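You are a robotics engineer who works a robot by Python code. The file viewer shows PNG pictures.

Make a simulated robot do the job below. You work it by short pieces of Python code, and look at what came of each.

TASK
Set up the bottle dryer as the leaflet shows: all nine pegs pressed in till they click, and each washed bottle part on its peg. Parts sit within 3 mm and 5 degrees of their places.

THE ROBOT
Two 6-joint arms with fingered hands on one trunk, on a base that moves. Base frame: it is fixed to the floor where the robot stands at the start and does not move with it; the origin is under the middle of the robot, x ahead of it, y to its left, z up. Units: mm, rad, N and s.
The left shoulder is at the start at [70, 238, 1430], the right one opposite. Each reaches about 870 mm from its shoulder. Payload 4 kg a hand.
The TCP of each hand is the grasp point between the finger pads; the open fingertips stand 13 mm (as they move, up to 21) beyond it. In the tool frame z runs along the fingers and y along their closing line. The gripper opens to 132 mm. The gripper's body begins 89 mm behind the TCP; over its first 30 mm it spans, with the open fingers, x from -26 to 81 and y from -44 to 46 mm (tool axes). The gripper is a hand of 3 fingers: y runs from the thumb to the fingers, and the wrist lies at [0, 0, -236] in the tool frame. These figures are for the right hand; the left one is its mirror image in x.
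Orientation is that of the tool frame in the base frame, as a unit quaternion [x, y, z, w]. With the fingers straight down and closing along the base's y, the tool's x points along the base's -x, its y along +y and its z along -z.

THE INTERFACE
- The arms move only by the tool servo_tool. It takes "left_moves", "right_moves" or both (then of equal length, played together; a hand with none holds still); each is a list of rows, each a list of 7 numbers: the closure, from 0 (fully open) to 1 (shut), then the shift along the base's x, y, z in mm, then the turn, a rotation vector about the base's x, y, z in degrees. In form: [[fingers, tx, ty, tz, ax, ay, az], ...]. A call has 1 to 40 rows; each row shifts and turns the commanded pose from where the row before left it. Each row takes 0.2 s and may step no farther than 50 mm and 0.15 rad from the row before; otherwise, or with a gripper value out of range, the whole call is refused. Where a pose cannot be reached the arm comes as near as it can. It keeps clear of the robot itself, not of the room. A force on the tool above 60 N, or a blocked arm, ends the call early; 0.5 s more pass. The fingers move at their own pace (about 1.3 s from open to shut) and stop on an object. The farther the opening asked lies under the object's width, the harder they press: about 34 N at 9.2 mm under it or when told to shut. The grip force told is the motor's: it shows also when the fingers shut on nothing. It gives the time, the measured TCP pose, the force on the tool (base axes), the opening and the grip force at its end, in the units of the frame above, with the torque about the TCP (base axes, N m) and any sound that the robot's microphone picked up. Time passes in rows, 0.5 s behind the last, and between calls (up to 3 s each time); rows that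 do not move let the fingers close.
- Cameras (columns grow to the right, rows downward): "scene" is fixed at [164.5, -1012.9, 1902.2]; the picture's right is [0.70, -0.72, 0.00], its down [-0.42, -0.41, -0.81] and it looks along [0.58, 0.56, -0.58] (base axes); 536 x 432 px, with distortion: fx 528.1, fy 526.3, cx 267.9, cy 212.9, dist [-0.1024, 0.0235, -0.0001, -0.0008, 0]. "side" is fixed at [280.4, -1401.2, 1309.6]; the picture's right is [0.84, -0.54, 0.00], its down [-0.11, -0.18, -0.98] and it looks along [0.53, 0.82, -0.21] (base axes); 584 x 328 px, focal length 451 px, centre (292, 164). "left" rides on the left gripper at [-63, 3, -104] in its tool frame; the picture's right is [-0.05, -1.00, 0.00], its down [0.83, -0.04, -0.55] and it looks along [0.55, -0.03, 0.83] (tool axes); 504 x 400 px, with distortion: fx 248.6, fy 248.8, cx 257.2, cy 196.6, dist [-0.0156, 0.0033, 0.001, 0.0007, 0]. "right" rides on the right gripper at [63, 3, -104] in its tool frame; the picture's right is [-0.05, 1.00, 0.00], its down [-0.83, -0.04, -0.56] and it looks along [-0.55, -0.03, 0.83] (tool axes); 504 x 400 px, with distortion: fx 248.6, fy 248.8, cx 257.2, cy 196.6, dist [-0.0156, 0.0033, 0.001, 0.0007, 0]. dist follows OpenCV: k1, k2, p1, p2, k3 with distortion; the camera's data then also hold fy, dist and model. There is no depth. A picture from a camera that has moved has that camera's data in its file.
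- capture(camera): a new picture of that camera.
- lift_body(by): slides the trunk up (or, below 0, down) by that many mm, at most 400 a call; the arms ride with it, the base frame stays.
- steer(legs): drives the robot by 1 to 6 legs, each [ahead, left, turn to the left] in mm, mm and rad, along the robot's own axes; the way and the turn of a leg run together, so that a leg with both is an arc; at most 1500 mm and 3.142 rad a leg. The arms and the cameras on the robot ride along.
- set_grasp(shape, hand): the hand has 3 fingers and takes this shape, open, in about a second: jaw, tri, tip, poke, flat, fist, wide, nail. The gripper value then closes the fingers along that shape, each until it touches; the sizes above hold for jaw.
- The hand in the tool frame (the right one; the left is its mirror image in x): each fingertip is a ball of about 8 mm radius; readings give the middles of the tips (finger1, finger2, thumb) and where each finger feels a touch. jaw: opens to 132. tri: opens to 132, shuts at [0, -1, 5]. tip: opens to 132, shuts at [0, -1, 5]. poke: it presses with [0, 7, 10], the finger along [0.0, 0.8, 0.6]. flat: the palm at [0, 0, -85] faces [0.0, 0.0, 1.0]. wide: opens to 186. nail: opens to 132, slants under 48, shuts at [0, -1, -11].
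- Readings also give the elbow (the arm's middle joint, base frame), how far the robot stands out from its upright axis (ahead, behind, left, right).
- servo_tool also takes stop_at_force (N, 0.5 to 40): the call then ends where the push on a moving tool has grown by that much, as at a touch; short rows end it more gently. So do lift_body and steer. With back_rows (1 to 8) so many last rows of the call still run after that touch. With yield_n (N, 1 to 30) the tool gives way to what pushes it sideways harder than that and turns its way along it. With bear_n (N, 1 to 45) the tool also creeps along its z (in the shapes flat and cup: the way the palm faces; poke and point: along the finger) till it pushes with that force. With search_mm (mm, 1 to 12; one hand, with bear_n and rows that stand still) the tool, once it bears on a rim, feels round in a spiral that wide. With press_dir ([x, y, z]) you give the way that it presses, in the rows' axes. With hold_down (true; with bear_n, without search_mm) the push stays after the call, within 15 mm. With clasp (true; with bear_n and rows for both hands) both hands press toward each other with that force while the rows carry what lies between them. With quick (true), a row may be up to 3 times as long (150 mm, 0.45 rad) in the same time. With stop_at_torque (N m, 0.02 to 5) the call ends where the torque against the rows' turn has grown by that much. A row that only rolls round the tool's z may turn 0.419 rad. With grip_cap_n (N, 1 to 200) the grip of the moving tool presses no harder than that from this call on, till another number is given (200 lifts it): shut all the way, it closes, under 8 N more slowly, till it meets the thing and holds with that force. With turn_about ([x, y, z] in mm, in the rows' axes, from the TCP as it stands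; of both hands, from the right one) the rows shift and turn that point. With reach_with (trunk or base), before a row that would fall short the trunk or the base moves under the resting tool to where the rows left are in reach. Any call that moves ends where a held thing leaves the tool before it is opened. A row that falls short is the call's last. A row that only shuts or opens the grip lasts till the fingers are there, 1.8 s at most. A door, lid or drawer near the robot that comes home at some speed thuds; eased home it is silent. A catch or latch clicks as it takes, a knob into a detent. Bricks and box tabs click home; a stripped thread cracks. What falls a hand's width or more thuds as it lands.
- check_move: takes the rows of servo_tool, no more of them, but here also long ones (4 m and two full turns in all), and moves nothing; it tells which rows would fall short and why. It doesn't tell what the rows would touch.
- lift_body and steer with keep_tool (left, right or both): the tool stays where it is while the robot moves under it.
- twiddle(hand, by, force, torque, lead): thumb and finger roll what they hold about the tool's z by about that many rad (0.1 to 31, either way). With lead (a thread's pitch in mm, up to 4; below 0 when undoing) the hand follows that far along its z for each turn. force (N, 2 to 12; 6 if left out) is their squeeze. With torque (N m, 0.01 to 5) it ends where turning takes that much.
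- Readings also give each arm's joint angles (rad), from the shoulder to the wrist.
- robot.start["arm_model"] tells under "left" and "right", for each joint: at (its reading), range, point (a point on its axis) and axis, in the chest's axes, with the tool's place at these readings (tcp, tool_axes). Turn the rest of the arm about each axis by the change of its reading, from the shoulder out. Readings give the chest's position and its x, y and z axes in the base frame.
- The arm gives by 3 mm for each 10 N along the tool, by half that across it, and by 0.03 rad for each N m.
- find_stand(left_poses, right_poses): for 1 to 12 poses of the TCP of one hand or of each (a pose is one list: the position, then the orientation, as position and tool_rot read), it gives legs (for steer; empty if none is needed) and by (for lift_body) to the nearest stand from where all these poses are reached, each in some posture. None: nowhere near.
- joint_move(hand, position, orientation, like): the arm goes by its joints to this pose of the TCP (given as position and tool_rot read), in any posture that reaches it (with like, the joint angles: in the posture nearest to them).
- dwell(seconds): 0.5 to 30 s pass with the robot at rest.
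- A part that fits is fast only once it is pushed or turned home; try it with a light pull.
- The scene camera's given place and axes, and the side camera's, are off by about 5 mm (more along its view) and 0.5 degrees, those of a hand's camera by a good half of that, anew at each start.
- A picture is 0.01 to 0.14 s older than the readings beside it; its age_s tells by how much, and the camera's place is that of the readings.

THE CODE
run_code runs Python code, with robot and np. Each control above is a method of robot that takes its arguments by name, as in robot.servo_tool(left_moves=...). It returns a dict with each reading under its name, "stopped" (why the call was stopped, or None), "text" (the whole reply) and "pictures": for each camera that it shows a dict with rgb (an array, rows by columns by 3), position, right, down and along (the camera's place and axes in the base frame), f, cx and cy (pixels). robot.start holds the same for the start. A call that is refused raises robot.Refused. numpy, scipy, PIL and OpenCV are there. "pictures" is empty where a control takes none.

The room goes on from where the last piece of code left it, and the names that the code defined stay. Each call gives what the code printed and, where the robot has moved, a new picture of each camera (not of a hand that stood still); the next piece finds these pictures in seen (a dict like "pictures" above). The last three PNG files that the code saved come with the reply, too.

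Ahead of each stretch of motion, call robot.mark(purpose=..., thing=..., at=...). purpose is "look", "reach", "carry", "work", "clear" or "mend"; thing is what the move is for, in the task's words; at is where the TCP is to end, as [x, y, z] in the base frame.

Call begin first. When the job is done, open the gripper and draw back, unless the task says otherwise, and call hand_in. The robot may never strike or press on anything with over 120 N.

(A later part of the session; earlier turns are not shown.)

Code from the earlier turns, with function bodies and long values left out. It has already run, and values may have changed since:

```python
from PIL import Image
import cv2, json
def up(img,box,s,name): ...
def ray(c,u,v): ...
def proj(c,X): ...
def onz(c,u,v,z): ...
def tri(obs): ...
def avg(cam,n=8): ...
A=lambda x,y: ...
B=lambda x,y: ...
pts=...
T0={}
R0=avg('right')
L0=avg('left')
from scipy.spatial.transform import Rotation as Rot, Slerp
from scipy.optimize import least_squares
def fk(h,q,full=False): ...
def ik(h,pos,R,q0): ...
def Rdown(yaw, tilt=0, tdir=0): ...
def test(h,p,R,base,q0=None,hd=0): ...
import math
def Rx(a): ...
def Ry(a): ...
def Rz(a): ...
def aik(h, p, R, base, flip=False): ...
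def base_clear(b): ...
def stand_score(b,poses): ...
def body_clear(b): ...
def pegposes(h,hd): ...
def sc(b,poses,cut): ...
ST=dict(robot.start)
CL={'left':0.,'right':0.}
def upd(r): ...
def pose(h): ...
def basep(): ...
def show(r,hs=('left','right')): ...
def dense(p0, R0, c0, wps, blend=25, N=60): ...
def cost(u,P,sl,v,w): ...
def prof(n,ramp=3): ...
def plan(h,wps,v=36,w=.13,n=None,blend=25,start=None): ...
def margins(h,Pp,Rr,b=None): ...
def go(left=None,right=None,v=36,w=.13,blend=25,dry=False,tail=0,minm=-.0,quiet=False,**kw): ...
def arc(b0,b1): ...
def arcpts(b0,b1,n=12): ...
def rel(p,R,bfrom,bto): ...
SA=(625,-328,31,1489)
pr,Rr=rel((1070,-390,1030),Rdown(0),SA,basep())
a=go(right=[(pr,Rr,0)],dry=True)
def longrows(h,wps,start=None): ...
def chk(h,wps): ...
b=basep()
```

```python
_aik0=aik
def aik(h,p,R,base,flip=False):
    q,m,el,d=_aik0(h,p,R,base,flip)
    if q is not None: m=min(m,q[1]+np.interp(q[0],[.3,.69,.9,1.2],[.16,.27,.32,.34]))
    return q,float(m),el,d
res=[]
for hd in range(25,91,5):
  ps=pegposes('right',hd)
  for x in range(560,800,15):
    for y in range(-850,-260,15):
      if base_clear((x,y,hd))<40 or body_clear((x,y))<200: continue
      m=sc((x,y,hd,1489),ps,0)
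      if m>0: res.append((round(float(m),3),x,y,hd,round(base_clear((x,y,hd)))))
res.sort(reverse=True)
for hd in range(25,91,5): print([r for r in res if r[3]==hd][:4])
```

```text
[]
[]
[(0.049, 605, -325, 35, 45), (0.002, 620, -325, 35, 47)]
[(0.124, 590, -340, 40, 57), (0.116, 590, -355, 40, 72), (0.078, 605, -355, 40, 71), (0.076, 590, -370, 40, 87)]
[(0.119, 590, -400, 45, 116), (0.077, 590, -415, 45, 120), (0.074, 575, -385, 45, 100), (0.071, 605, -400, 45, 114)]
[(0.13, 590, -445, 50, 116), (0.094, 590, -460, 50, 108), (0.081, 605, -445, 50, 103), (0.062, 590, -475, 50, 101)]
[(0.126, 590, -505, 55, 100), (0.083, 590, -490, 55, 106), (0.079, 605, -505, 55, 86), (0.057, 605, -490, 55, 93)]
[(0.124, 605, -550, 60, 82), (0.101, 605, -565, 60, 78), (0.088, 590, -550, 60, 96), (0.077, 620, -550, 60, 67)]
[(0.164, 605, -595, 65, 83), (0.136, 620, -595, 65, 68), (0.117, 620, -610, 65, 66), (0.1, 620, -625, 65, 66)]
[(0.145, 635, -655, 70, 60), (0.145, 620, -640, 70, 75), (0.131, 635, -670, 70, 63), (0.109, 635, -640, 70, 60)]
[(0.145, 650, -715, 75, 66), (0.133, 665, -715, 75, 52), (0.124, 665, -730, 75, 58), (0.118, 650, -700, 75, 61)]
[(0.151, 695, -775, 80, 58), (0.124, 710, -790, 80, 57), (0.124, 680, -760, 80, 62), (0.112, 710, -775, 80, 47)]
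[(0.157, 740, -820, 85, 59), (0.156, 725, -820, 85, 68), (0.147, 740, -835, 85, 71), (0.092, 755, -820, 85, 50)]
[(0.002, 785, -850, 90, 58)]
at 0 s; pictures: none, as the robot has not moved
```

```python
CAMT={'right':dict(p=np.array([63,3,-104.]),right=np.array([-.05,1,0]),down=np.array([-.83,-.04,-.56]),along=np.array([-.55,-.03,.83])),
      'left':dict(p=np.array([-63,3,-104.]),right=np.array([-.05,-1,0]),down=np.array([.83,-.04,-.55]),along=np.array([.55,-.03,.83]))}
for h,c in (('right',R0),('left',L0)):
    p,R=pose(h); CAMT[h]=dict(p=R.T@(c['position']-p),right=R.T@c['right'],down=R.T@c['down'],along=R.T@c['along']); print(h,{k:np.round(v,4).tolist() for k,v in CAMT[h].items()})
def camat(h,p,R):
    c={k:v for k,v in R0.items() if k!='rgb'}; t=CAMT[h]
    c.update(position=np.array(p)+R@t['p'],right=R@t['right'],down=R@t['down'],along=R@t['along']); return c
def lookpose(h,cam,tgt,roll):
    a=np.array(tgt,float)-cam; a/=np.linalg.norm(a); r=np.cross(a,[0,0,1]); r/=np.linalg.norm(r); d=np.cross(a,r)
    Q=Rot.from_rotvec(a*math.radians(roll)).as_matrix(); Cw=Q@np.stack([r,d,a],1)
    t=CAMT[h]; Ct=np.stack([t['right'],t['down'],t['along']],1)
    R=Rot.from_matrix(Cw@Ct.T).as_matrix(); return np.array(cam)-R@t['p'],R
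SA=(590,-345,40,1489)
corn=[(1335,260,1095),(1326,-153,1095),(1206,262,862),(1197,-150,862)]
for cam in [(1000,55,1130),(985,60,1140),(1000,70,1160)]:
  for roll in (-90,-75,-60,90,120,180):
    p,R=lookpose('left',np.array(cam,float),(1262,53,970),roll); q,m,el,d=aik('left',p,R,SA)
    print(cam,roll,p.round(),R[:,2],round(m,2),q,proj(camat('left',p,R),corn).round().tolist())
for p in [(1060,-390,1030),(1070,-390,1020),(1090,-390,1030),(1100,-390,1050)]: print(p,aik('right',p,Rdown(0),SA)[:2])
pr,Rr=rel((1070,-390,1030),Rdown(0),SA,basep()); print(pr)
a=go(right=[((600,-190,995),Rdown(-12),0),(pr,Rr,0)],dry=True,blend=80)
```

```text
right {'p': [63.6055, 3.5, -102.673], 'right': [-0.0507, 0.9987, 0.0024], 'down': [-0.8303, -0.0408, -0.556], 'along': [-0.5551, -0.0302, 0.8312]}
left {'p': [-63.4, 4.5926, -103.7094], 'right': [-0.0519, -0.9987, 0.002], 'down': [0.8298, -0.0443, -0.5563], 'along': [0.5556, -0.0271, 0.831]}
(1000, 55, 1130) -90 [1105.   59. 1068.] [ 0.71  0.55 -0.43] -0.44 [ 0.15 -0.6   0.    1.26 -0.95 -0.35 -3.12] [[374.0, 28.0], [374.0, 367.0], [162.0, 33.0], [157.0, 359.0]]
(1000, 55, 1130) -75 [1105.   59. 1069.] [ 0.79  0.53 -0.31] -0.39 [ 0.12 -0.55  0.    1.23 -1.   -0.16  3.03] [[327.0, 3.0], [414.0, 331.0], [123.0, 64.0], [203.0, 380.0]]
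(1000, 55, 1130) -60 [1106.   58. 1070.] [ 0.86  0.47 -0.19] -0.32 [ 0.11 -0.48  0.    1.19  2.13 -0.03 -0.26] [[274.0, -8.0], [444.0, 286.0], [93.0, 103.0], [252.0, 388.0]]
(1000, 55, 1130) 90 [1103.   49. 1065.] [ 0.7  -0.56 -0.43] 0.19 [ 0.74 -0.1   0.    0.59  1.1  -1.22 -1.4 ] [[140.0, 366.0], [141.0, 27.0], [353.0, 361.0], [357.0, 34.0]]
(1000, 55, 1130) 120 [1102.   51. 1063.] [ 0.56 -0.49 -0.67] 0.13 [ 0.76 -0.16  0.    0.71  0.72 -1.3  -1.59] [[240.0, 402.0], [72.0, 108.0], [423.0, 291.0], [263.0, 6.0]]
(1000, 55, 1130) 180 [1101.   56. 1062.] [ 0.42 -0.   -0.91] -0.15 [ 0.61 -0.4   0.    1.05 -0.12 -1.32 -2.15] [[426.0, 314.0], [87.0, 313.0], [421.0, 101.0], [95.0, 97.0]]
(985, 60, 1140) -90 [1089.   62. 1078.] [ 0.72  0.54 -0.43] -0.44 [ 0.09 -0.6   0.    1.37 -0.74 -0.37  2.92] [[367.0, 35.0], [368.0, 355.0], [164.0, 41.0], [165.0, 350.0]]
(985, 60, 1140) -75 [1090.   62. 1079.] [ 0.8   0.52 -0.31] -0.39 [ 0.06 -0.55  0.    1.35 -0.53 -0.18  2.54] [[322.0, 12.0], [405.0, 321.0], [127.0, 71.0], [208.0, 368.0]]
(985, 60, 1140) -60 [1091.   61. 1080.] [ 0.87  0.46 -0.2 ] -0.32 [ 0.06 -0.48  0.    1.31  0.85 -0.09  1.01] [[272.0, 1.0], [432.0, 279.0], [99.0, 109.0], [254.0, 375.0]]
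(985, 60, 1140) 90 [1088.   53. 1075.] [ 0.69 -0.57 -0.44] 0.19 [ 0.67 -0.08  0.    0.74  1.08 -1.29 -1.34] [[147.0, 359.0], [147.0, 39.0], [350.0, 353.0], [349.0, 44.0]]
(985, 60, 1140) 120 [1087.   54. 1073.] [ 0.55 -0.49 -0.67] 0.13 [ 0.71 -0.14  0.    0.84  0.71 -1.38 -1.56] [[243.0, 393.0], [83.0, 115.0], [416.0, 285.0], [261.0, 18.0]]
(985, 60, 1140) 180 [1086.   59. 1072.] [ 0.42 -0.01 -0.91] -0.16 [ 0.57 -0.4   0.    1.16 -0.11 -1.39 -2.19] [[420.0, 307.0], [99.0, 307.0], [413.0, 104.0], [105.0, 105.0]]
(1000, 70, 1160) -90 [1099.   68. 1090.] [ 0.71  0.51 -0.49] -0.45 [ 0.15 -0.61  0.    1.38 -0.67 -0.5   2.78] [[369.0, 23.0], [373.0, 356.0], [162.0, 44.0], [173.0, 345.0]]
(1000, 70, 1160) -75 [1100.   68. 1091.] [ 0.79  0.49 -0.37] -0.4 [ 0.11 -0.56  0.    1.38 -0.43 -0.32  2.38] [[320.0, -0.0], [410.0, 320.0], [126.0, 74.0], [214.0, 362.0]]
(1000, 70, 1160) -60 [1101.   67. 1092.] [ 0.87  0.43 -0.26] -0.33 [ 0.09 -0.49  0.    1.35  0.19 -0.21  1.62] [[267.0, -10.0], [437.0, 277.0], [98.0, 112.0], [258.0, 367.0]]
(1000, 70, 1160) 90 [1097.   59. 1088.] [ 0.63 -0.6  -0.49] 0.21 [ 0.8  -0.08  0.    0.59  1.03 -1.32 -1.31] [[145.0, 371.0], [142.0, 38.0], [353.0, 350.0], [341.0, 49.0]]
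(1000, 70, 1160) 120 [1096.   60. 1086.] [ 0.48 -0.51 -0.71] 0.16 [ 0.86 -0.15  0.    0.64  0.68 -1.41 -1.56] [[247.0, 404.0], [79.0, 117.0], [417.0, 281.0], [256.0, 27.0]]
(1000, 70, 1160) 180 [1095.   65. 1085.] [ 0.35 -0.02 -0.94] -0.11 [ 0.7  -0.39  0.    1.01 -0.11 -1.44 -2.18] [[432.0, 309.0], [99.0, 312.0], [410.0, 101.0], [110.0, 113.0]]
(1060, -390, 1030) (array([-0.28,  0.6 ,  0.  ,  2.14,  0.59, -1.77, -0.55]), 0.23293858650256194)
(1070, -390, 1020) (array([-0.26,  0.59,  0.  ,  2.09,  0.58, -1.75, -0.59]), 0.2549246607397515)
(1090, -390, 1030) (array([-0.2 ,  0.63,  0.  ,  2.06,  0.63, -1.76, -0.59]), 0.24602779738037994)
(1100, -390, 1050) (array([-0.17,  0.69,  0.  ,  2.07,  0.7 , -1.79, -0.56]), 0.21881516026816628)
[ 337.69 -343.19  969.7 ]
right rows 15 min margin 0.001 at 0 q end [-0.25  0.61  0.    2.12  0.6  -1.77 -0.56] elbow [  34. -422. 1168.]
every row is in reach
right fingertips at the last pose, as now bent (base frame): [[375.0, -280.0, 965.0], [393.0, -296.0, 965.0], [288.0, -402.0, 966.0]]
at 0 s; pictures: scene, side
```

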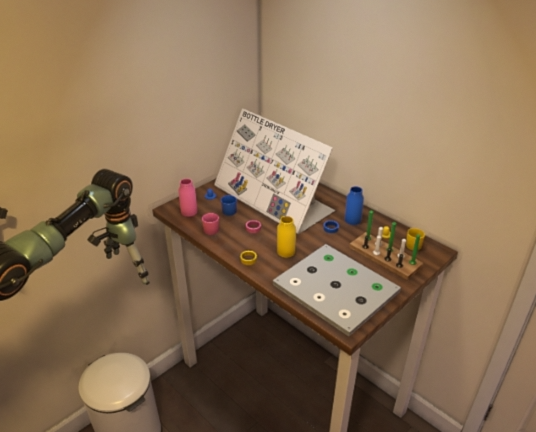

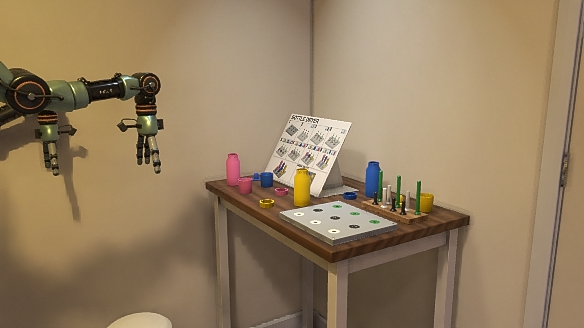

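```python
robot.mark(purpose="reach",thing="first green peg",at=[1313,-336,958])
r=go(right=[((600,-190,995),Rdown(-12),0),(pr,Rr,0)],blend=80)
r=upd(robot.lift_body(by=60)); print(r['stopped'],basep())
b=basep(); mid=(230,-300,0)
print([round(base_clear(x)) for x in arcpts(mid,SA,8)])
r=upd(robot.steer(legs=[arc(b,mid),arc(mid,SA)])); show(r); print(ST['trunk travel left (down, up)'],ST['chest position'],ST['chest axes'])
```

```text
right rows 15 min margin 0.001 at 0 q end [-0.25  0.61  0.    2.12  0.6  -1.77 -0.56] elbow [  34. -422. 1168.]
t 4.1 stopped: None base [  -0.4    0.5   -0.1 1429.9]
  right [ 337.7 -343.7  970.1] z [0.001, -0.003, -1.0] x [-0.766, 0.643, -0.003] F [0.1, 0.1, -0.2] M [-0.01, 0.05, 0.01] gap 131.8 grip 0.0
     q [-0.26, 0.62, 0.0, 2.119, 0.606, -1.761, -0.559] tips [[11.9, 74.3, 5.3], [-11.8, 74.0, 5.5], [-0.2, -74.9, 3.9]]
  + right joints allow a turn about the tool's z of [3.491, -2.443]
None (-0.4, 0.5, -0.11459155902616465, 1491.3)
[160, 145, 130, 116, 104, 93, 83, 76, 62]
t 10.4 stopped: None base [ 590.  -341.4   40.7 1488.8]
  left [ 714.7  136.7 1046.5] z [-0.003, -0.003, -1.0] x [-0.756, -0.654, 0.004] F [0.4, 0.2, -0.8] M [0.05, 0.05, -0.01] gap 131.7 grip 0.1
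     q [0.017, 0.204, 0.0, 2.0, 0.227, -2.007, 1.665] tips [[-12.6, 73.6, 5.1], [11.8, 74.0, 5.4], [-0.2, -74.7, 4.1]]
  right [1074.1 -380.6 1027.6] z [0.002, -0.002, -1.0] x [-1.0, -0.016, -0.002] F [-0.3, 0.1, 1.1] M [0.0, 0.0, 0.03] gap 131.8 grip 0.0
     q [-0.262, 0.62, 0.0, 2.122, 0.606, -1.763, -0.559] tips [[11.9, 74.3, 5.3], [-11.8, 74.0, 5.5], [-0.2, -74.9, 3.9]]
[-936.0, 4.0] [595.6, -338.9, 1488.8] [[0.7565, 0.654, -0.0024], [-0.654, 0.7565, 0.0008], [0.0023, 0.001, 1.0]]
at 10 s; pictures: scene, right, left, side
```

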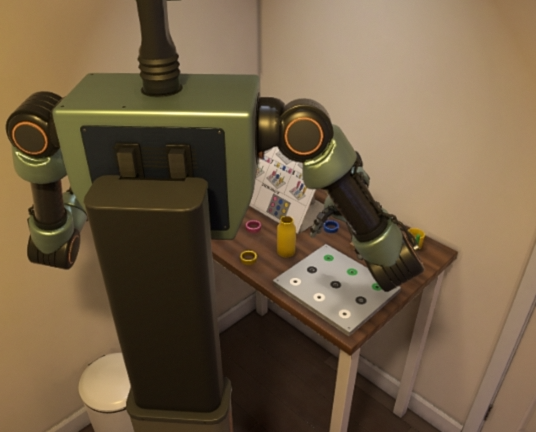

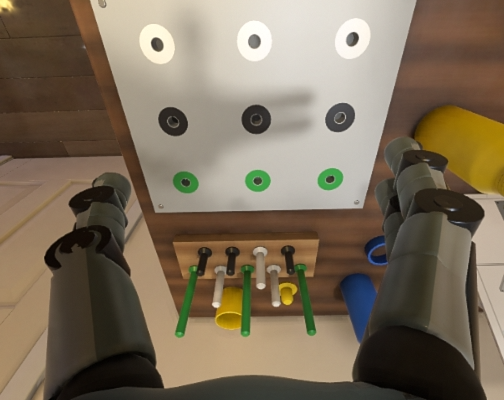

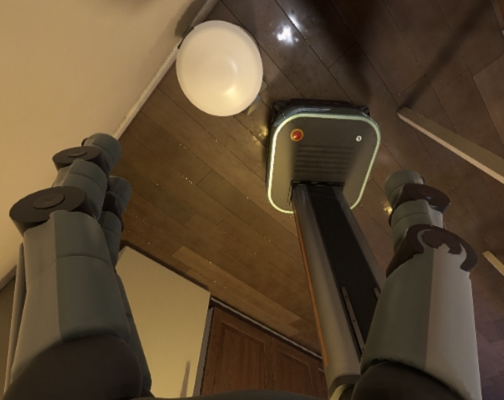

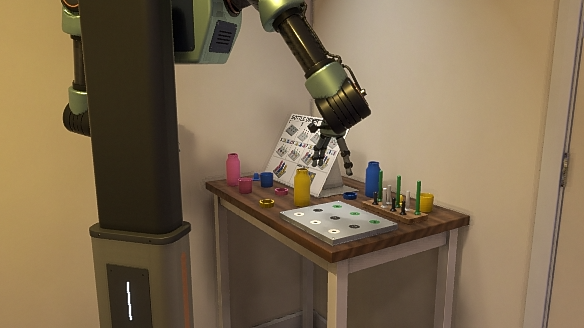

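```python
R1=avg('right'); R1['tcp']=pose('right')
pl,Rl=lookpose('left',np.array([1000,55,1130.]),(1262,53,970),90)
p0,R0_=pose('left')
print(Rot.from_matrix(Rl@R0_.T).as_rotvec())
a=go(left=[((900,140,1050),Rdown(40+55,10,0),0),(pl,Rl,0)],dry=True,blend=80)
a=go(left=[(pl,Rl,0)],dry=True,blend=80)
rows,Pp,Rr=plan('left',[(pl,Rl,0)])
for p,o in zip(Pp,margins('left',Pp,Rr)): print(p.round(),o[0],round(o[1],2))
up(R1['rgb'],(90,0,430,350),3.6,'a.png')
```

```text
[ 0.92 -1.18 -2.31]
left rows 31 min margin -0.125 at 13 q end [ 0.74 -0.11  0.    0.57  1.09 -1.21 -1.41] elbow [ 692.   13. 1275.]
left hand would fall short: row 13, 14, 15, 16, 17, 18, 19, 20, 21, 22, 23, 24, 25, 26, 27, 28, 29, 30 (row 13: joint 6 at its end (1 is at the shoulder); short by 9.0 mm and 0.122 rad; another posture of the arm reaches the last pose; with reach_with the robot looks for a place from which the rows are in reach)
left fingertips at the last pose, as now bent (base frame): [[1136.0, 32.0, 1131.0], [1148.0, 52.0, 1125.0], [1067.0, 50.0, 999.0]]
left rows 24 min margin -0.004 at 0 q end [ 0.74 -0.11  0.    0.57  1.09 -1.21 -1.41] elbow [ 692.   13. 1275.]
every row is in reach
left fingertips at the last pose, as now bent (base frame): [[1135.0, 32.0, 1132.0], [1147.0, 52.0, 1126.0], [1067.0, 50.0, 1000.0]]
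[ 715.  137. 1046.] [ 0.03  0.2   0.    1.99  0.22 -2.01  1.66] -0.0
[ 721.  135. 1047.] [ 0.03  0.18  0.    1.99  0.2  -1.99  1.62] 0.01
[ 732.  133. 1047.] [ 0.02  0.14  0.    2.01  0.16 -1.96  1.53] 0.05
[ 750.  129. 1048.] [ 0.    0.09  0.    2.03  0.11 -1.9   1.41] 0.11
[ 768.  125. 1049.] [-0.01  0.04  0.    2.04  0.09 -1.83  1.29] 0.18
[ 785.  121. 1050.] [-0.03  0.    0.    2.04  0.07 -1.76  1.17] 0.16
[ 803.  117. 1051.] [-0.04 -0.03  0.    2.04  0.07 -1.69  1.06] 0.13
[ 821.  113. 1052.] [-0.05 -0.06  0.    2.04  0.09 -1.62  0.94] 0.1
[ 838.  109. 1053.] [-0.05 -0.08  0.    2.02  0.11 -1.55  0.82] 0.08
[ 856.  105. 1053.] [-0.05 -0.09  0.    2.    0.15 -1.49  0.71] 0.07
[ 874.  101. 1054.] [-0.05 -0.1   0.    1.98  0.2  -1.43  0.59] 0.06
[ 891.   97. 1055.] [-0.04 -0.1   0.    1.94  0.26 -1.37  0.47] 0.06
[ 909.   93. 1056.] [-0.02 -0.1   0.    1.9   0.33 -1.32  0.34] 0.06
[ 926.   89. 1057.] [ 0.   -0.1   0.    1.85  0.4  -1.28  0.21] 0.06
[ 944.   85. 1058.] [ 0.03 -0.1   0.    1.79  0.47 -1.25  0.08] 0.06
[ 962.   81. 1059.] [ 0.07 -0.09  0.    1.72  0.55 -1.22 -0.07] 0.07
[ 979.   77. 1059.] [ 0.12 -0.09  0.    1.64  0.63 -1.2  -0.21] 0.07
[ 997.   73. 1060.] [ 0.17 -0.09  0.    1.56  0.71 -1.19 -0.36] 0.07
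[1015.   69. 1061.] [ 0.23 -0.09  0.    1.46  0.78 -1.19 -0.52] 0.07
[1032.   65. 1062.] [ 0.3  -0.09  0.    1.34  0.85 -1.2  -0.67] 0.07
[1050.   61. 1063.] [ 0.38 -0.1   0.    1.21  0.91 -1.21 -0.83] 0.08
[1068.   57. 1064.] [ 0.47 -0.1   0.    1.06  0.97 -1.22 -1.  ] 0.11
[1085.   53. 1065.] [ 0.58 -0.11  0.    0.86  1.03 -1.22 -1.18] 0.13
[1097.   51. 1065.] [ 0.68 -0.11  0.    0.69  1.07 -1.22 -1.32] 0.16
[1103.   49. 1065.] [ 0.74 -0.11  0.    0.57  1.09 -1.21 -1.41] 0.17
at 10 s; pictures: scene, side, a.png
```

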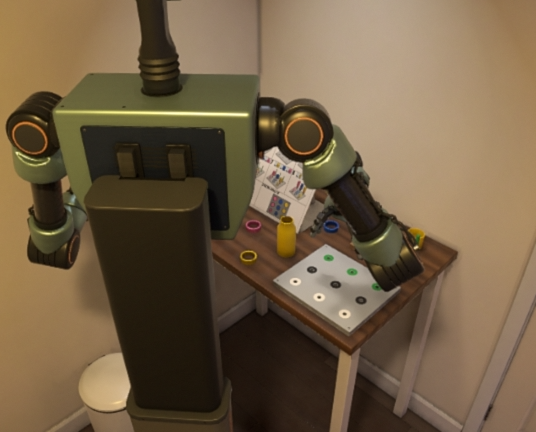

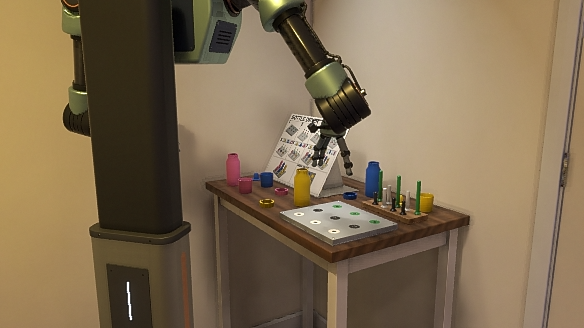

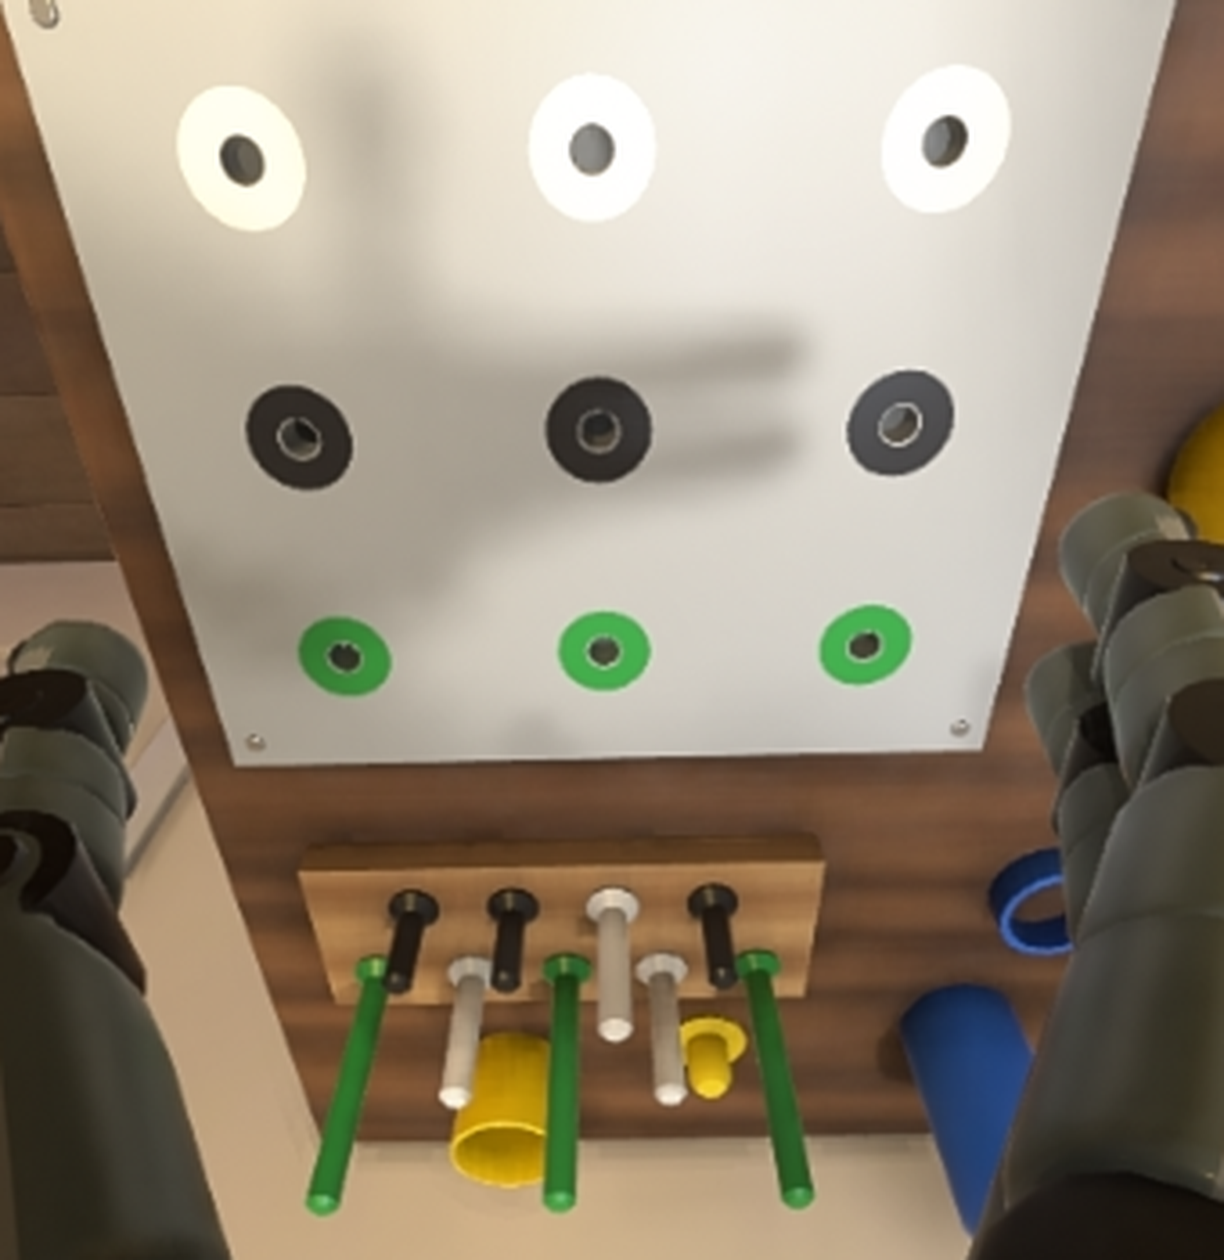

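```python
robot.mark(purpose="look",thing="leaflet",at=[float(x) for x in pl])
r=go(left=[(pl,Rl,0)],w=.14)
L1c=avg('left',10); L1c['tcp']=pose('left')
im=np.ascontiguousarray(np.rot90(L1c['rgb'],-1))
up(im,(0,110,400,400),3.6,'a.png')
```

```text
left rows 22 min margin -0.004 at 0 q end [ 0.74 -0.11  0.    0.57  1.09 -1.21 -1.41] elbow [ 692.   13. 1275.]
t 15.3 stopped: None base [ 589.9 -341.4   40.7 1488.8]
  left [1102.6   48.2 1064.7] z [0.701, -0.563, -0.437] x [0.509, 0.825, -0.246] F [-0.8, 0.1, -0.9] M [0.01, 0.0, -0.04] gap 131.7 grip 0.1
     q [0.707, -0.115, 0.0, 0.641, 1.077, -1.23, -1.382] tips [[-12.6, 73.6, 5.1], [11.8, 74.0, 5.4], [-0.2, -74.7, 4.1]]
  + left joints allow a turn about the tool's z of [1.571, -4.363]
at 15 s; pictures: scene, left, side, a.png
```

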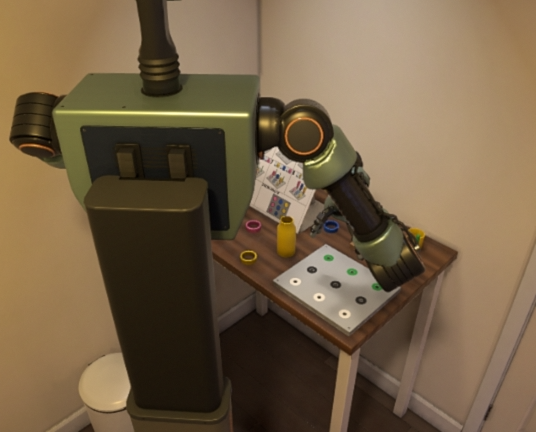

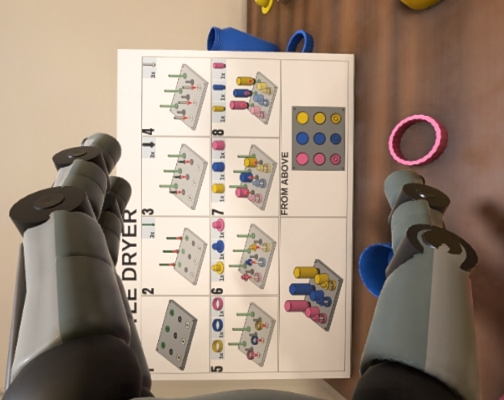

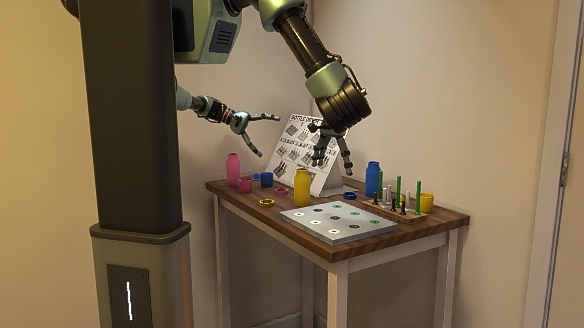

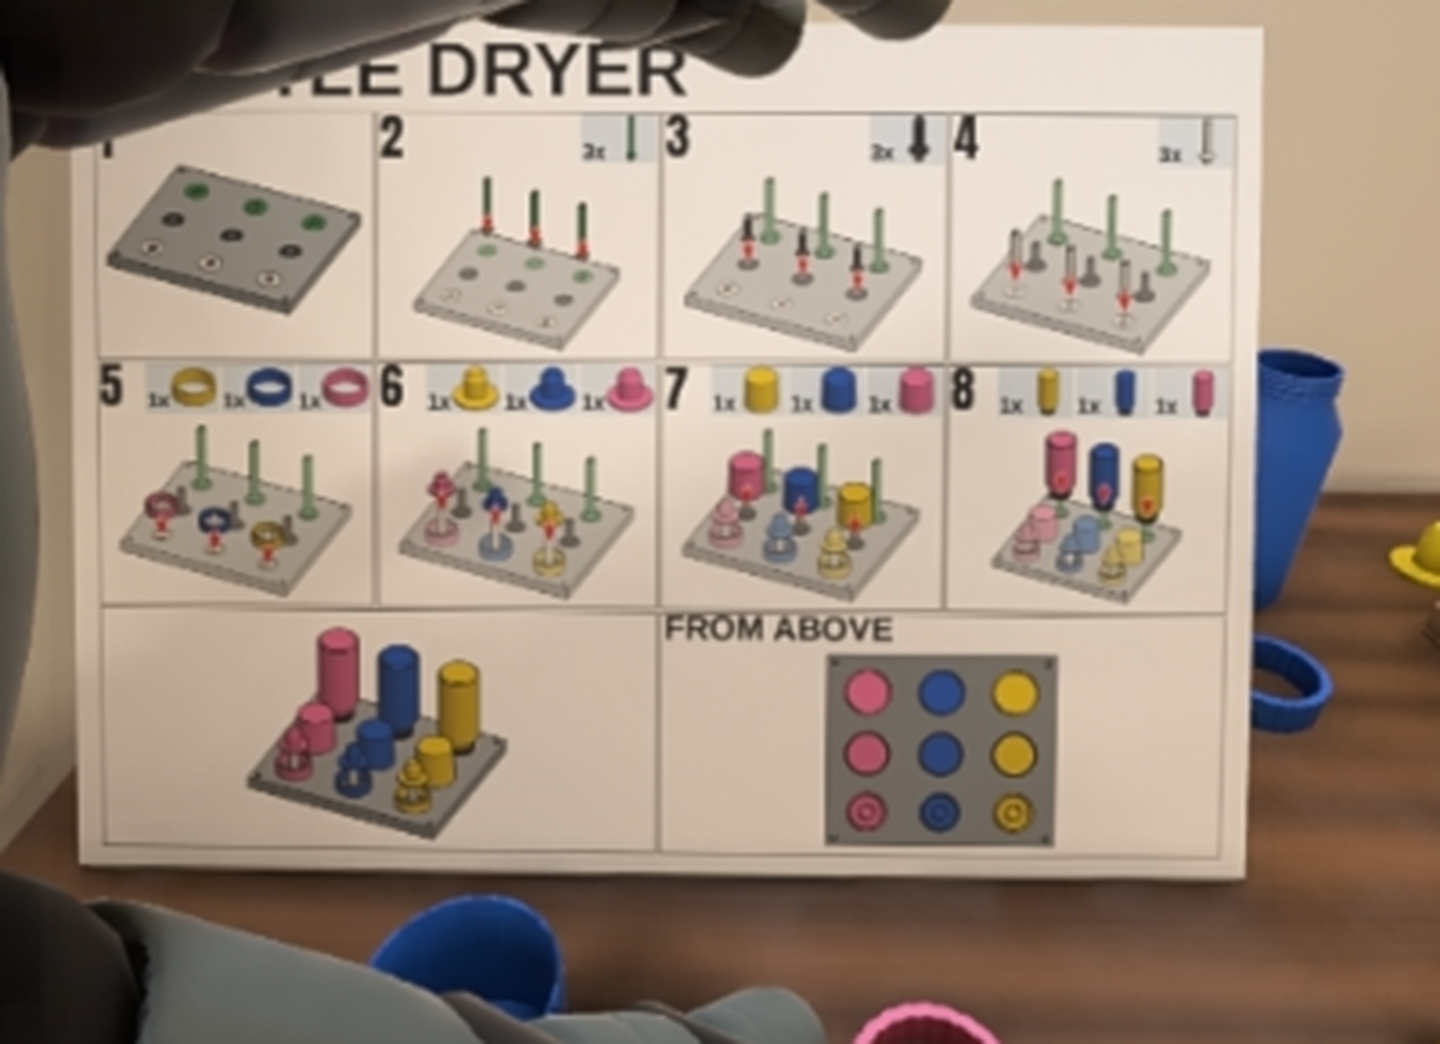

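```python
from scipy.ndimage import map_coordinates, gaussian_filter1d
def rays(c,uv):
    fx=c['f']; fy=c.get('fy',fx); d=c.get('dist',None)
    K=np.array([[fx,0,c['cx']],[0,fy,c['cy']],[0,0,1.]])
    p=cv2.undistortPoints(np.array(uv,float).reshape(-1,1,2),K,np.zeros(5) if d is None else np.array(d,float))[:,0]
    r=p[:,:1]*c['right']+p[:,1:]*c['down']+c['along']; return r/np.linalg.norm(r,axis=1,keepdims=True)
def onzs(c,uv,z):
    r=rays(c,uv); return c['position']+r*((z-c['position'][2])/r[:,2:])
def samp(c,uv):
    im=c['rgb'].astype(float); sh=uv.shape[:-1]; uv=uv.reshape(-1,2)
    return np.stack([map_coordinates(im[...,k],[uv[:,1],uv[:,0]],order=1,mode='nearest') for k in range(3)],-1).reshape(*sh,3)
def circ(c,ctr,r,z,band=3,angs=None,it=3,fixr=False,thr=.3):
    ctr=np.array(ctr[:2],float); angs=np.radians(np.arange(0,360,6) if angs is None else angs)
    for k in range(it):
        t=np.linspace(-band,band,41); D=np.stack([np.cos(angs),np.sin(angs)],1)
        X=ctr+D[:,None]*(r+t)[None,:,None]; X=np.concatenate([X,np.full(X.shape[:2]+(1,),z)],-1)
        uv=proj(c,X.reshape(-1,3)).reshape(len(angs),-1,2); col=gaussian_filter1d(samp(c,uv),1.5,axis=1)
        g=np.linalg.norm(np.gradient(col,axis=1),axis=2); gm=g.max(1,keepdims=True); wg=np.clip(g-.5*gm,0,None)
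        j=g.argmax(1); wg=wg*(np.abs(np.arange(41)[None]-j[:,None])<10); te=(wg*t).sum(1)/(wg.sum(1)+1e-9)
        ok=(gm[:,0]>thr*np.median(gm))&(uv[:,20,0]>1)&(uv[:,20,1]>1)&(uv[:,20,0]<c['rgb'].shape[1]-2)&(uv[:,20,1]<c['rgb'].shape[0]-2)
        E=(ctr+D*(r+te)[:,None])[ok]
        s=least_squares(lambda x:np.linalg.norm(E-x[:2],axis=1)-(r if fixr else x[2]),[*ctr,r],loss='cauchy',f_scale=.25)
        ctr=s.x[:2]; r=r if fixr else s.x[2]; band=max(band*.7,1.5)
    return np.array([*ctr,z]),r,float(np.median(np.abs(s.fun)))
Rz1=lambda x,y:(90+x/3.6-.5,y/3.6-.5)
g={'wR':(241,158),'wM':(592,147),'wL':(946,140),'kR':(299,437),'kM':(598,429),'kL':(900,423),'gR':(345,656),'gM':(604,650),'gL':(865,644)}
H1={}
for n,p in g.items():
    X=onz(R1,*Rz1(*p),872); C,r,e=circ(R1,X,16,872,4); H1[n]=C
    print(n,C,round(r,2),round(e,2),'fixed cams',T0[n], 'hole',circ(R1,C,5.3,872,1.5)[:2])
print([round(np.linalg.norm(H1[a]-H1[b]),2) for a,b in [('wL','wM'),('wM','wR'),('kL','kM'),('kM','kR'),('gL','gM'),('gM','gR'),('wM','kM'),('kM','gM')]])
tops={'g3':(323,1199),'g2':(560,1196),'g1':(797,1191),'w3':(456,1095),'w2':(615,1027),'w1':(670,1092),'k3':(398,981),'k2':(507,978),'k1':(722,975)}
for n,p in tops.items():
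    a,b=pts[n]; print(n,*tri([(R1,*Rz1(*p)),A(*a),B(*b)]))
bases={'g3':(379,968),'g2':(567,968),'g1':(755,962),'w3':(472,971),'w2':(612,904),'w1':(661,968),'k3':(413,907),'k2':(513,905),'k1':(713,901)}
for n,p in bases.items(): print(n,onz(R1,*Rz1(*p),874))
```

```text
wR [1016.39 -468.06  872.  ] 15.68 0.08 fixed cams [1007.93 -480.11  872.33] hole (array([1016.39, -467.98,  872.  ]), np.float64(5.436012354907858))
wM [1017.79 -380.39  872.  ] 15.74 0.07 fixed cams [1009.51 -391.03  871.87] hole (array([1017.7 , -380.49,  872.  ]), np.float64(5.51803928397487))
wL [1019.06 -293.17  872.  ] 15.62 0.07 fixed cams [1011.73 -301.05  870.92] hole (array([1019.04, -293.31,  872.  ]), np.float64(5.4452881348250495))
kR [1086.4  -469.11  872.  ] 15.32 0.11 fixed cams [1077.69 -482.45  874.02] hole (array([1086.81, -469.73,  872.  ]), np.float64(5.964297859307323))
kM [1087.61 -381.58  872.  ] 15.31 0.12 fixed cams [1079.38 -393.4   873.85] hole (array([1088.47, -381.4 ,  872.  ]), np.float64(5.7449001764613445))
kL [1088.76 -294.38  872.  ] 15.23 0.09 fixed cams [1082.3  -303.04  872.17] hole (array([1088.98, -295.09,  872.  ]), np.float64(5.819245645135237))
gR [1160.25 -470.36  872.  ] 15.34 0.11 fixed cams [1153.35 -483.64  873.23] hole (array([1160.06, -470.16,  872.  ]), np.float64(5.030539361762539))
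gM [1161.39 -382.78  872.  ] 15.29 0.13 fixed cams [1155.75 -394.15  872.93] hole (array([1161.04, -382.74,  872.  ]), np.float64(4.982318050987582))
gL [1162.3  -295.52  872.  ] 15.17 0.13 fixed cams [1157.92 -304.43  871.91] hole (array([1162.21, -295.83,  872.  ]), np.float64(4.873948348909014))
[np.float64(87.24), np.float64(87.67), np.float64(87.21), np.float64(87.53), np.float64(87.27), np.float64(87.58), np.float64(69.84), np.float64(73.79)]
g3 [1325.67 -490.99  968.24] [3.124467465474082, 4.162535042812371, 4.6450273750896125]
g2 [1325.77 -407.36  968.37] [3.3392896663300347, 4.1882025710851085, 4.40305841301855]
g1 [1322.72 -325.96  971.72] [4.8106128060858335, 3.7556694594204836, 5.104846739408761]
w3 [1325.91 -449.33  927.95] [2.976093990793699, 4.280401376424696, 4.507384751514209]
w2 [1285.17 -386.5   929.46] [3.396259936401712, 3.901659546270422, 4.251644756697286]
w1 [1324.41 -366.39  930.03] [3.176179644844306, 3.4845049556096064, 4.081995526547374]
k3 [1284.77 -469.82  907.28] [3.936769219726597, 5.086398341184866, 5.7441378704038675]
k2 [1285.02 -428.26  906.53] [4.0643416824313086, 5.3223625359022355, 5.503164863090716]
k1 [1283.91 -346.13  908.75] [3.72779967669537, 3.634443697369119, 4.15598668686923]
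g3 [1313.06 -485.6   874.  ]
g2 [1315.9  -404.62  874.  ]
g1 [1315.07 -324.04  874.  ]
w3 [1316.37 -445.72  874.  ]
w2 [1277.96 -384.01  874.  ]
w1 [1317.38 -364.22  874.  ]
k3 [1276.75 -465.11  874.  ]
k2 [1277.06 -424.23  874.  ]
k1 [1277.77 -343.1   874.  ]
at 15 s; pictures: none, as the robot has not moved
```

```python
ZT=864.3
H1={n:circ(R1,onz(R1,*Rz1(*p),ZT),16,ZT,4)[0] for n,p in g.items()}
print(H1)
PB={n:onz(R1,*Rz1(*p),867) for n,p in bases.items()}; print(PB)
robot.mark(purpose="reach",thing="green peg",at=[1323,-322,946])
r=upd(robot.set_grasp(shape='tri',hand='right')); print(ST['right_fingertips'])
a=go(right=[((1200,-350,1030),Rdown(0),.4),((*PB['g1'][:2],1005),Rdown(0),.72)],dry=True,blend=60)
r=go(right=[((1200,-350,1030),Rdown(0),.4),((*PB['g1'][:2],1005),Rdown(0),.72)],blend=60)
R2=avg('right',5); R2['tcp']=pose('right')
up(R2['rgb'],(100,40,420,360),3.5,'a.png')
c=avg('side',3); up(c['rgb'],(330,100,450,230),7,'b.png')
```

```text
{'wR': array([1016.55, -470.75,  864.3 ]), 'wM': array([1017.99, -380.49,  864.3 ]), 'wL': array([1019.3 , -290.68,  864.3 ]), 'kR': array([1088.63, -471.83,  864.3 ]), 'kM': array([1089.88, -381.71,  864.3 ]), 'kL': array([1091.06, -291.94,  864.3 ]), 'gR': array([1164.66, -473.11,  864.3 ]), 'gM': array([1165.84, -382.95,  864.3 ]), 'gL': array([1166.78, -293.1 ,  864.3 ])}
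{'g3': array([1321.25, -488.54,  867.  ]), 'g2': array([1324.16, -405.36,  867.  ]), 'g1': array([1323.31, -322.6 ,  867.  ]), 'w3': array([1324.64, -447.58,  867.  ]), 'w2': array([1285.19, -384.19,  867.  ]), 'w1': array([1325.68, -363.87,  867.  ]), 'k3': array([1283.95, -467.49,  867.  ]), 'k2': array([1284.27, -425.51,  867.  ]), 'k1': array([1285.  , -342.18,  867.  ])}
[[11.9, 74.3, 5.3], [-11.8, 74.0, 5.5], [-0.2, -74.9, 3.9]]
right rows 10 min margin 0.212 at 4 q end [ 0.63  0.43  0.    0.88  0.34 -1.56 -1.13] elbow [1035. -449. 1272.]
every row is in reach
right fingertips at the last pose, as now bent (base frame): [[1311.0, -248.0, 1000.0], [1335.0, -248.0, 999.0], [1323.0, -397.0, 1001.0]]
right rows 10 min margin 0.212 at 4 q end [ 0.63  0.43  0.    0.88  0.34 -1.56 -1.13] elbow [1035. -449. 1272.]
t 18.8 stopped: None base [ 589.9 -341.4   40.7 1490. ]
  right [1324.  -323.8 1003.5] z [-0.006, 0.002, -1.0] x [-1.0, 0.006, 0.006] F [-0.4, 0.7, 0.5] M [-0.01, -0.01, -0.03] gap 35.4 grip 0.0
     q [0.604, 0.44, 0.0, 0.925, 0.361, -1.578, -1.114] tips [[11.8, 23.8, 5.4], [-12.3, 24.2, 5.1], [0.2, -24.7, 2.7]]
  + right joints allow a turn about the tool's z of [4.014, -1.745]
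at 19 s; pictures: scene, right, side, a.png, b.png
```

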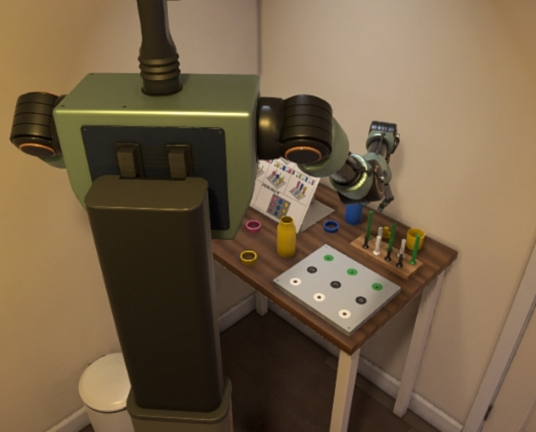

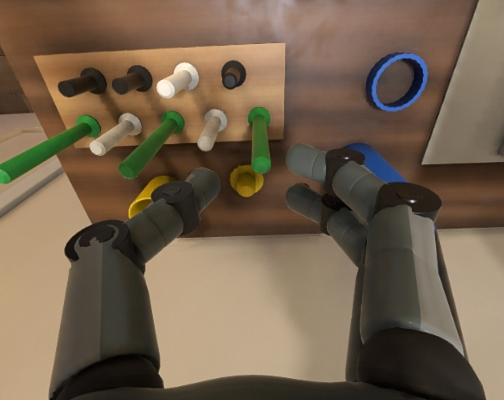

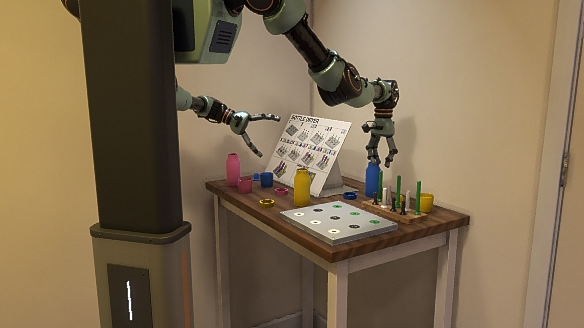

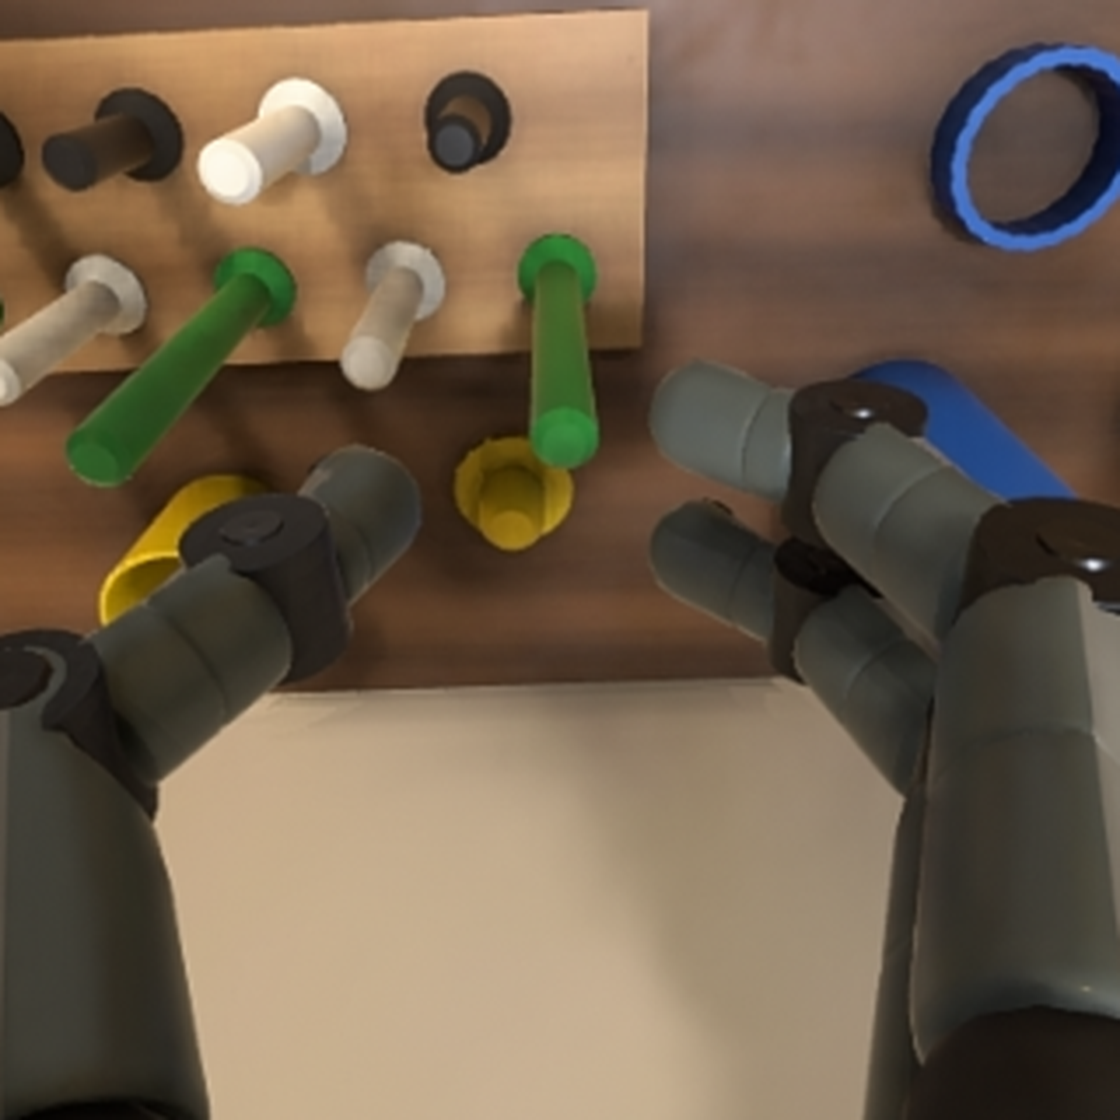

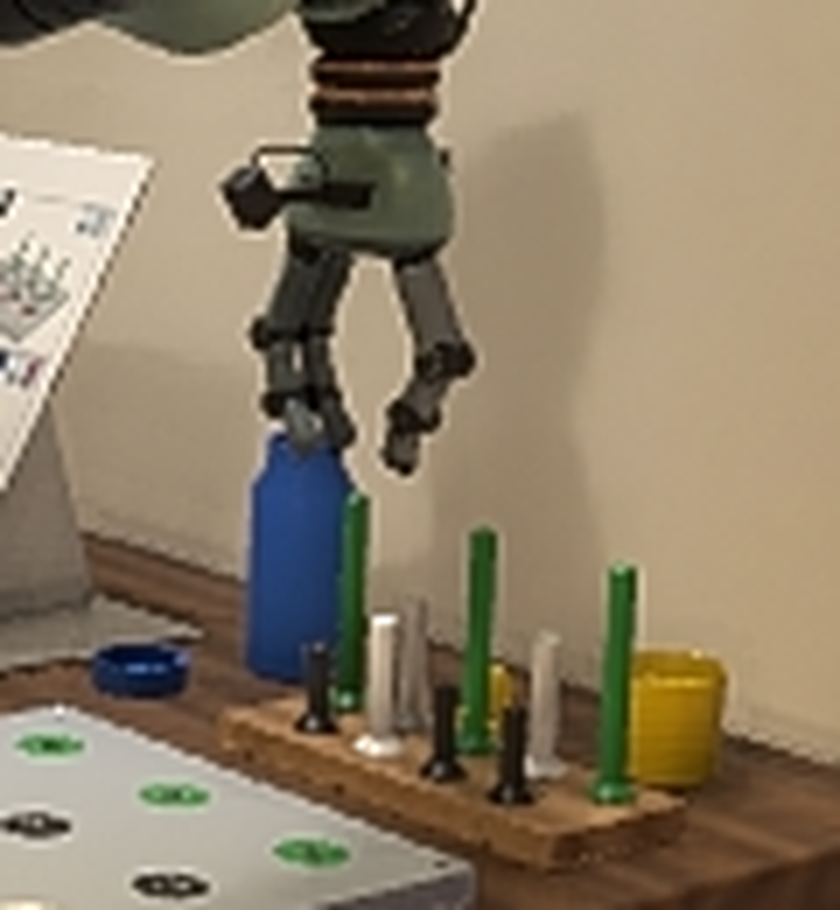

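```python
Rz2=lambda x,y:(100+x/3.5-.5,40+y/3.5-.5)
tops2={'g1':(565,440),'g2':(98,462),'w1':(366,366),'w2':(227,174),'k1':(454,147),'k2':(68,164)}
for n,p in tops2.items():
    print(n,*tri([(R1,*Rz1(*tops[n])),(R2,*Rz2(*p))]))
b2={'g1':(557,272),'g2':(256,288),'w1':(405,281),'w2':(302,127),'k1':(468,119),'k2':(138,135)}
for n,p in b2.items():
    X,e=tri([(R1,*Rz1(*bases[n])),(R2,*Rz2(*p))]); print('base',n,X,e, circ(R2,onz(R2,*Rz2(*p),865),10,865,2))
# holder corner + blue ring
print('holder',tri([(R1,*Rz1(824,860)),(R2,*Rz2(649,10))]),tri([(R1,*Rz1(805,995)),(R2,*Rz2(641,347))]))
p,R=R2['tcp']; tips=np.array(ST['right_fingertips'])@R.T+p
im=cv2.resize(R2['rgb'],None,fx=4,fy=4,interpolation=cv2.INTER_CUBIC)
for t in tips:
    d=t-R2['position']; d/=np.linalg.norm(d); e1=np.cross(d,[0,1,0]); e1/=np.linalg.norm(e1); e2=np.cross(d,e1)
    a=np.radians(np.arange(0,360,10)); uv=proj(R2,t+8*(np.cos(a)[:,None]*e1+np.sin(a)[:,None]*e2))
    for u,v in uv: cv2.circle(im,(int((u+.5)*4),int((v+.5)*4)),1,(255,0,0),-1)
Image.fromarray(im[480:960,640:1400]).resize((1330,840)).save('a.png')
```

```text
g1 [1331.14 -321.05  963.62] [0.3686172024011831, 0.36861720240112955]
g2 [1329.14 -405.85  965.71] [1.3926632223496715, 1.3926632223493203]
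w1 [1329.31 -364.09  925.27] [0.7407208624911983, 0.7407208624910627]
w2 [1288.3  -384.42  925.57] [0.8979094814616726, 0.8979094814619046]
k1 [1289.54 -342.5   901.78] [0.45735311017544195, 0.45735311017541486]
k2 [1287.42 -426.26  903.26] [1.3885045940621443, 1.3885045940620735]
base g1 [1328.79 -321.95  862.43] [0.30363950455223354, 0.3036395045522969] (array([1328.88, -322.28,  865.  ]), np.float64(10.937962119651147), 0.15442268747379373)
base g2 [1327.83 -406.2   864.24] [0.586011986835674, 0.586011986835512] (array([1327.91, -406.58,  865.  ]), np.float64(11.309871013262537), 0.25490552140913003)
base w1 [1328.12 -364.15  865.12] [0.40488003440812725, 0.4048800344082978] (array([1328.66, -364.48,  865.  ]), np.float64(10.889067740132424), 0.10616470464269767)
base w2 [1287.85 -384.72  864.68] [0.49261012263106346, 0.492610122630922] (array([1288.26, -385.2 ,  865.  ]), np.float64(11.057616116562295), 0.08641739327610587)
base k1 [1288.53 -342.31  863.78] [0.5846915346368724, 0.5846915346368905] (array([1288.84, -342.83,  865.  ]), np.float64(10.965368171703568), 0.12140368514455968)
base k2 [1287.05 -426.69  864.85] [0.8329412708133811, 0.832941270813105] (array([1287.52, -427.17,  865.  ]), np.float64(11.137697688909952), 0.15242416975302486)
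holder (array([1267.42, -297.06,  862.96]), [0.05212392884553673, 0.05212392884549287]) (array([1351.58, -298.18,  863.01]), [0.6734862934423644, 0.6734862934422885])
at 19 s; pictures: a.png
```

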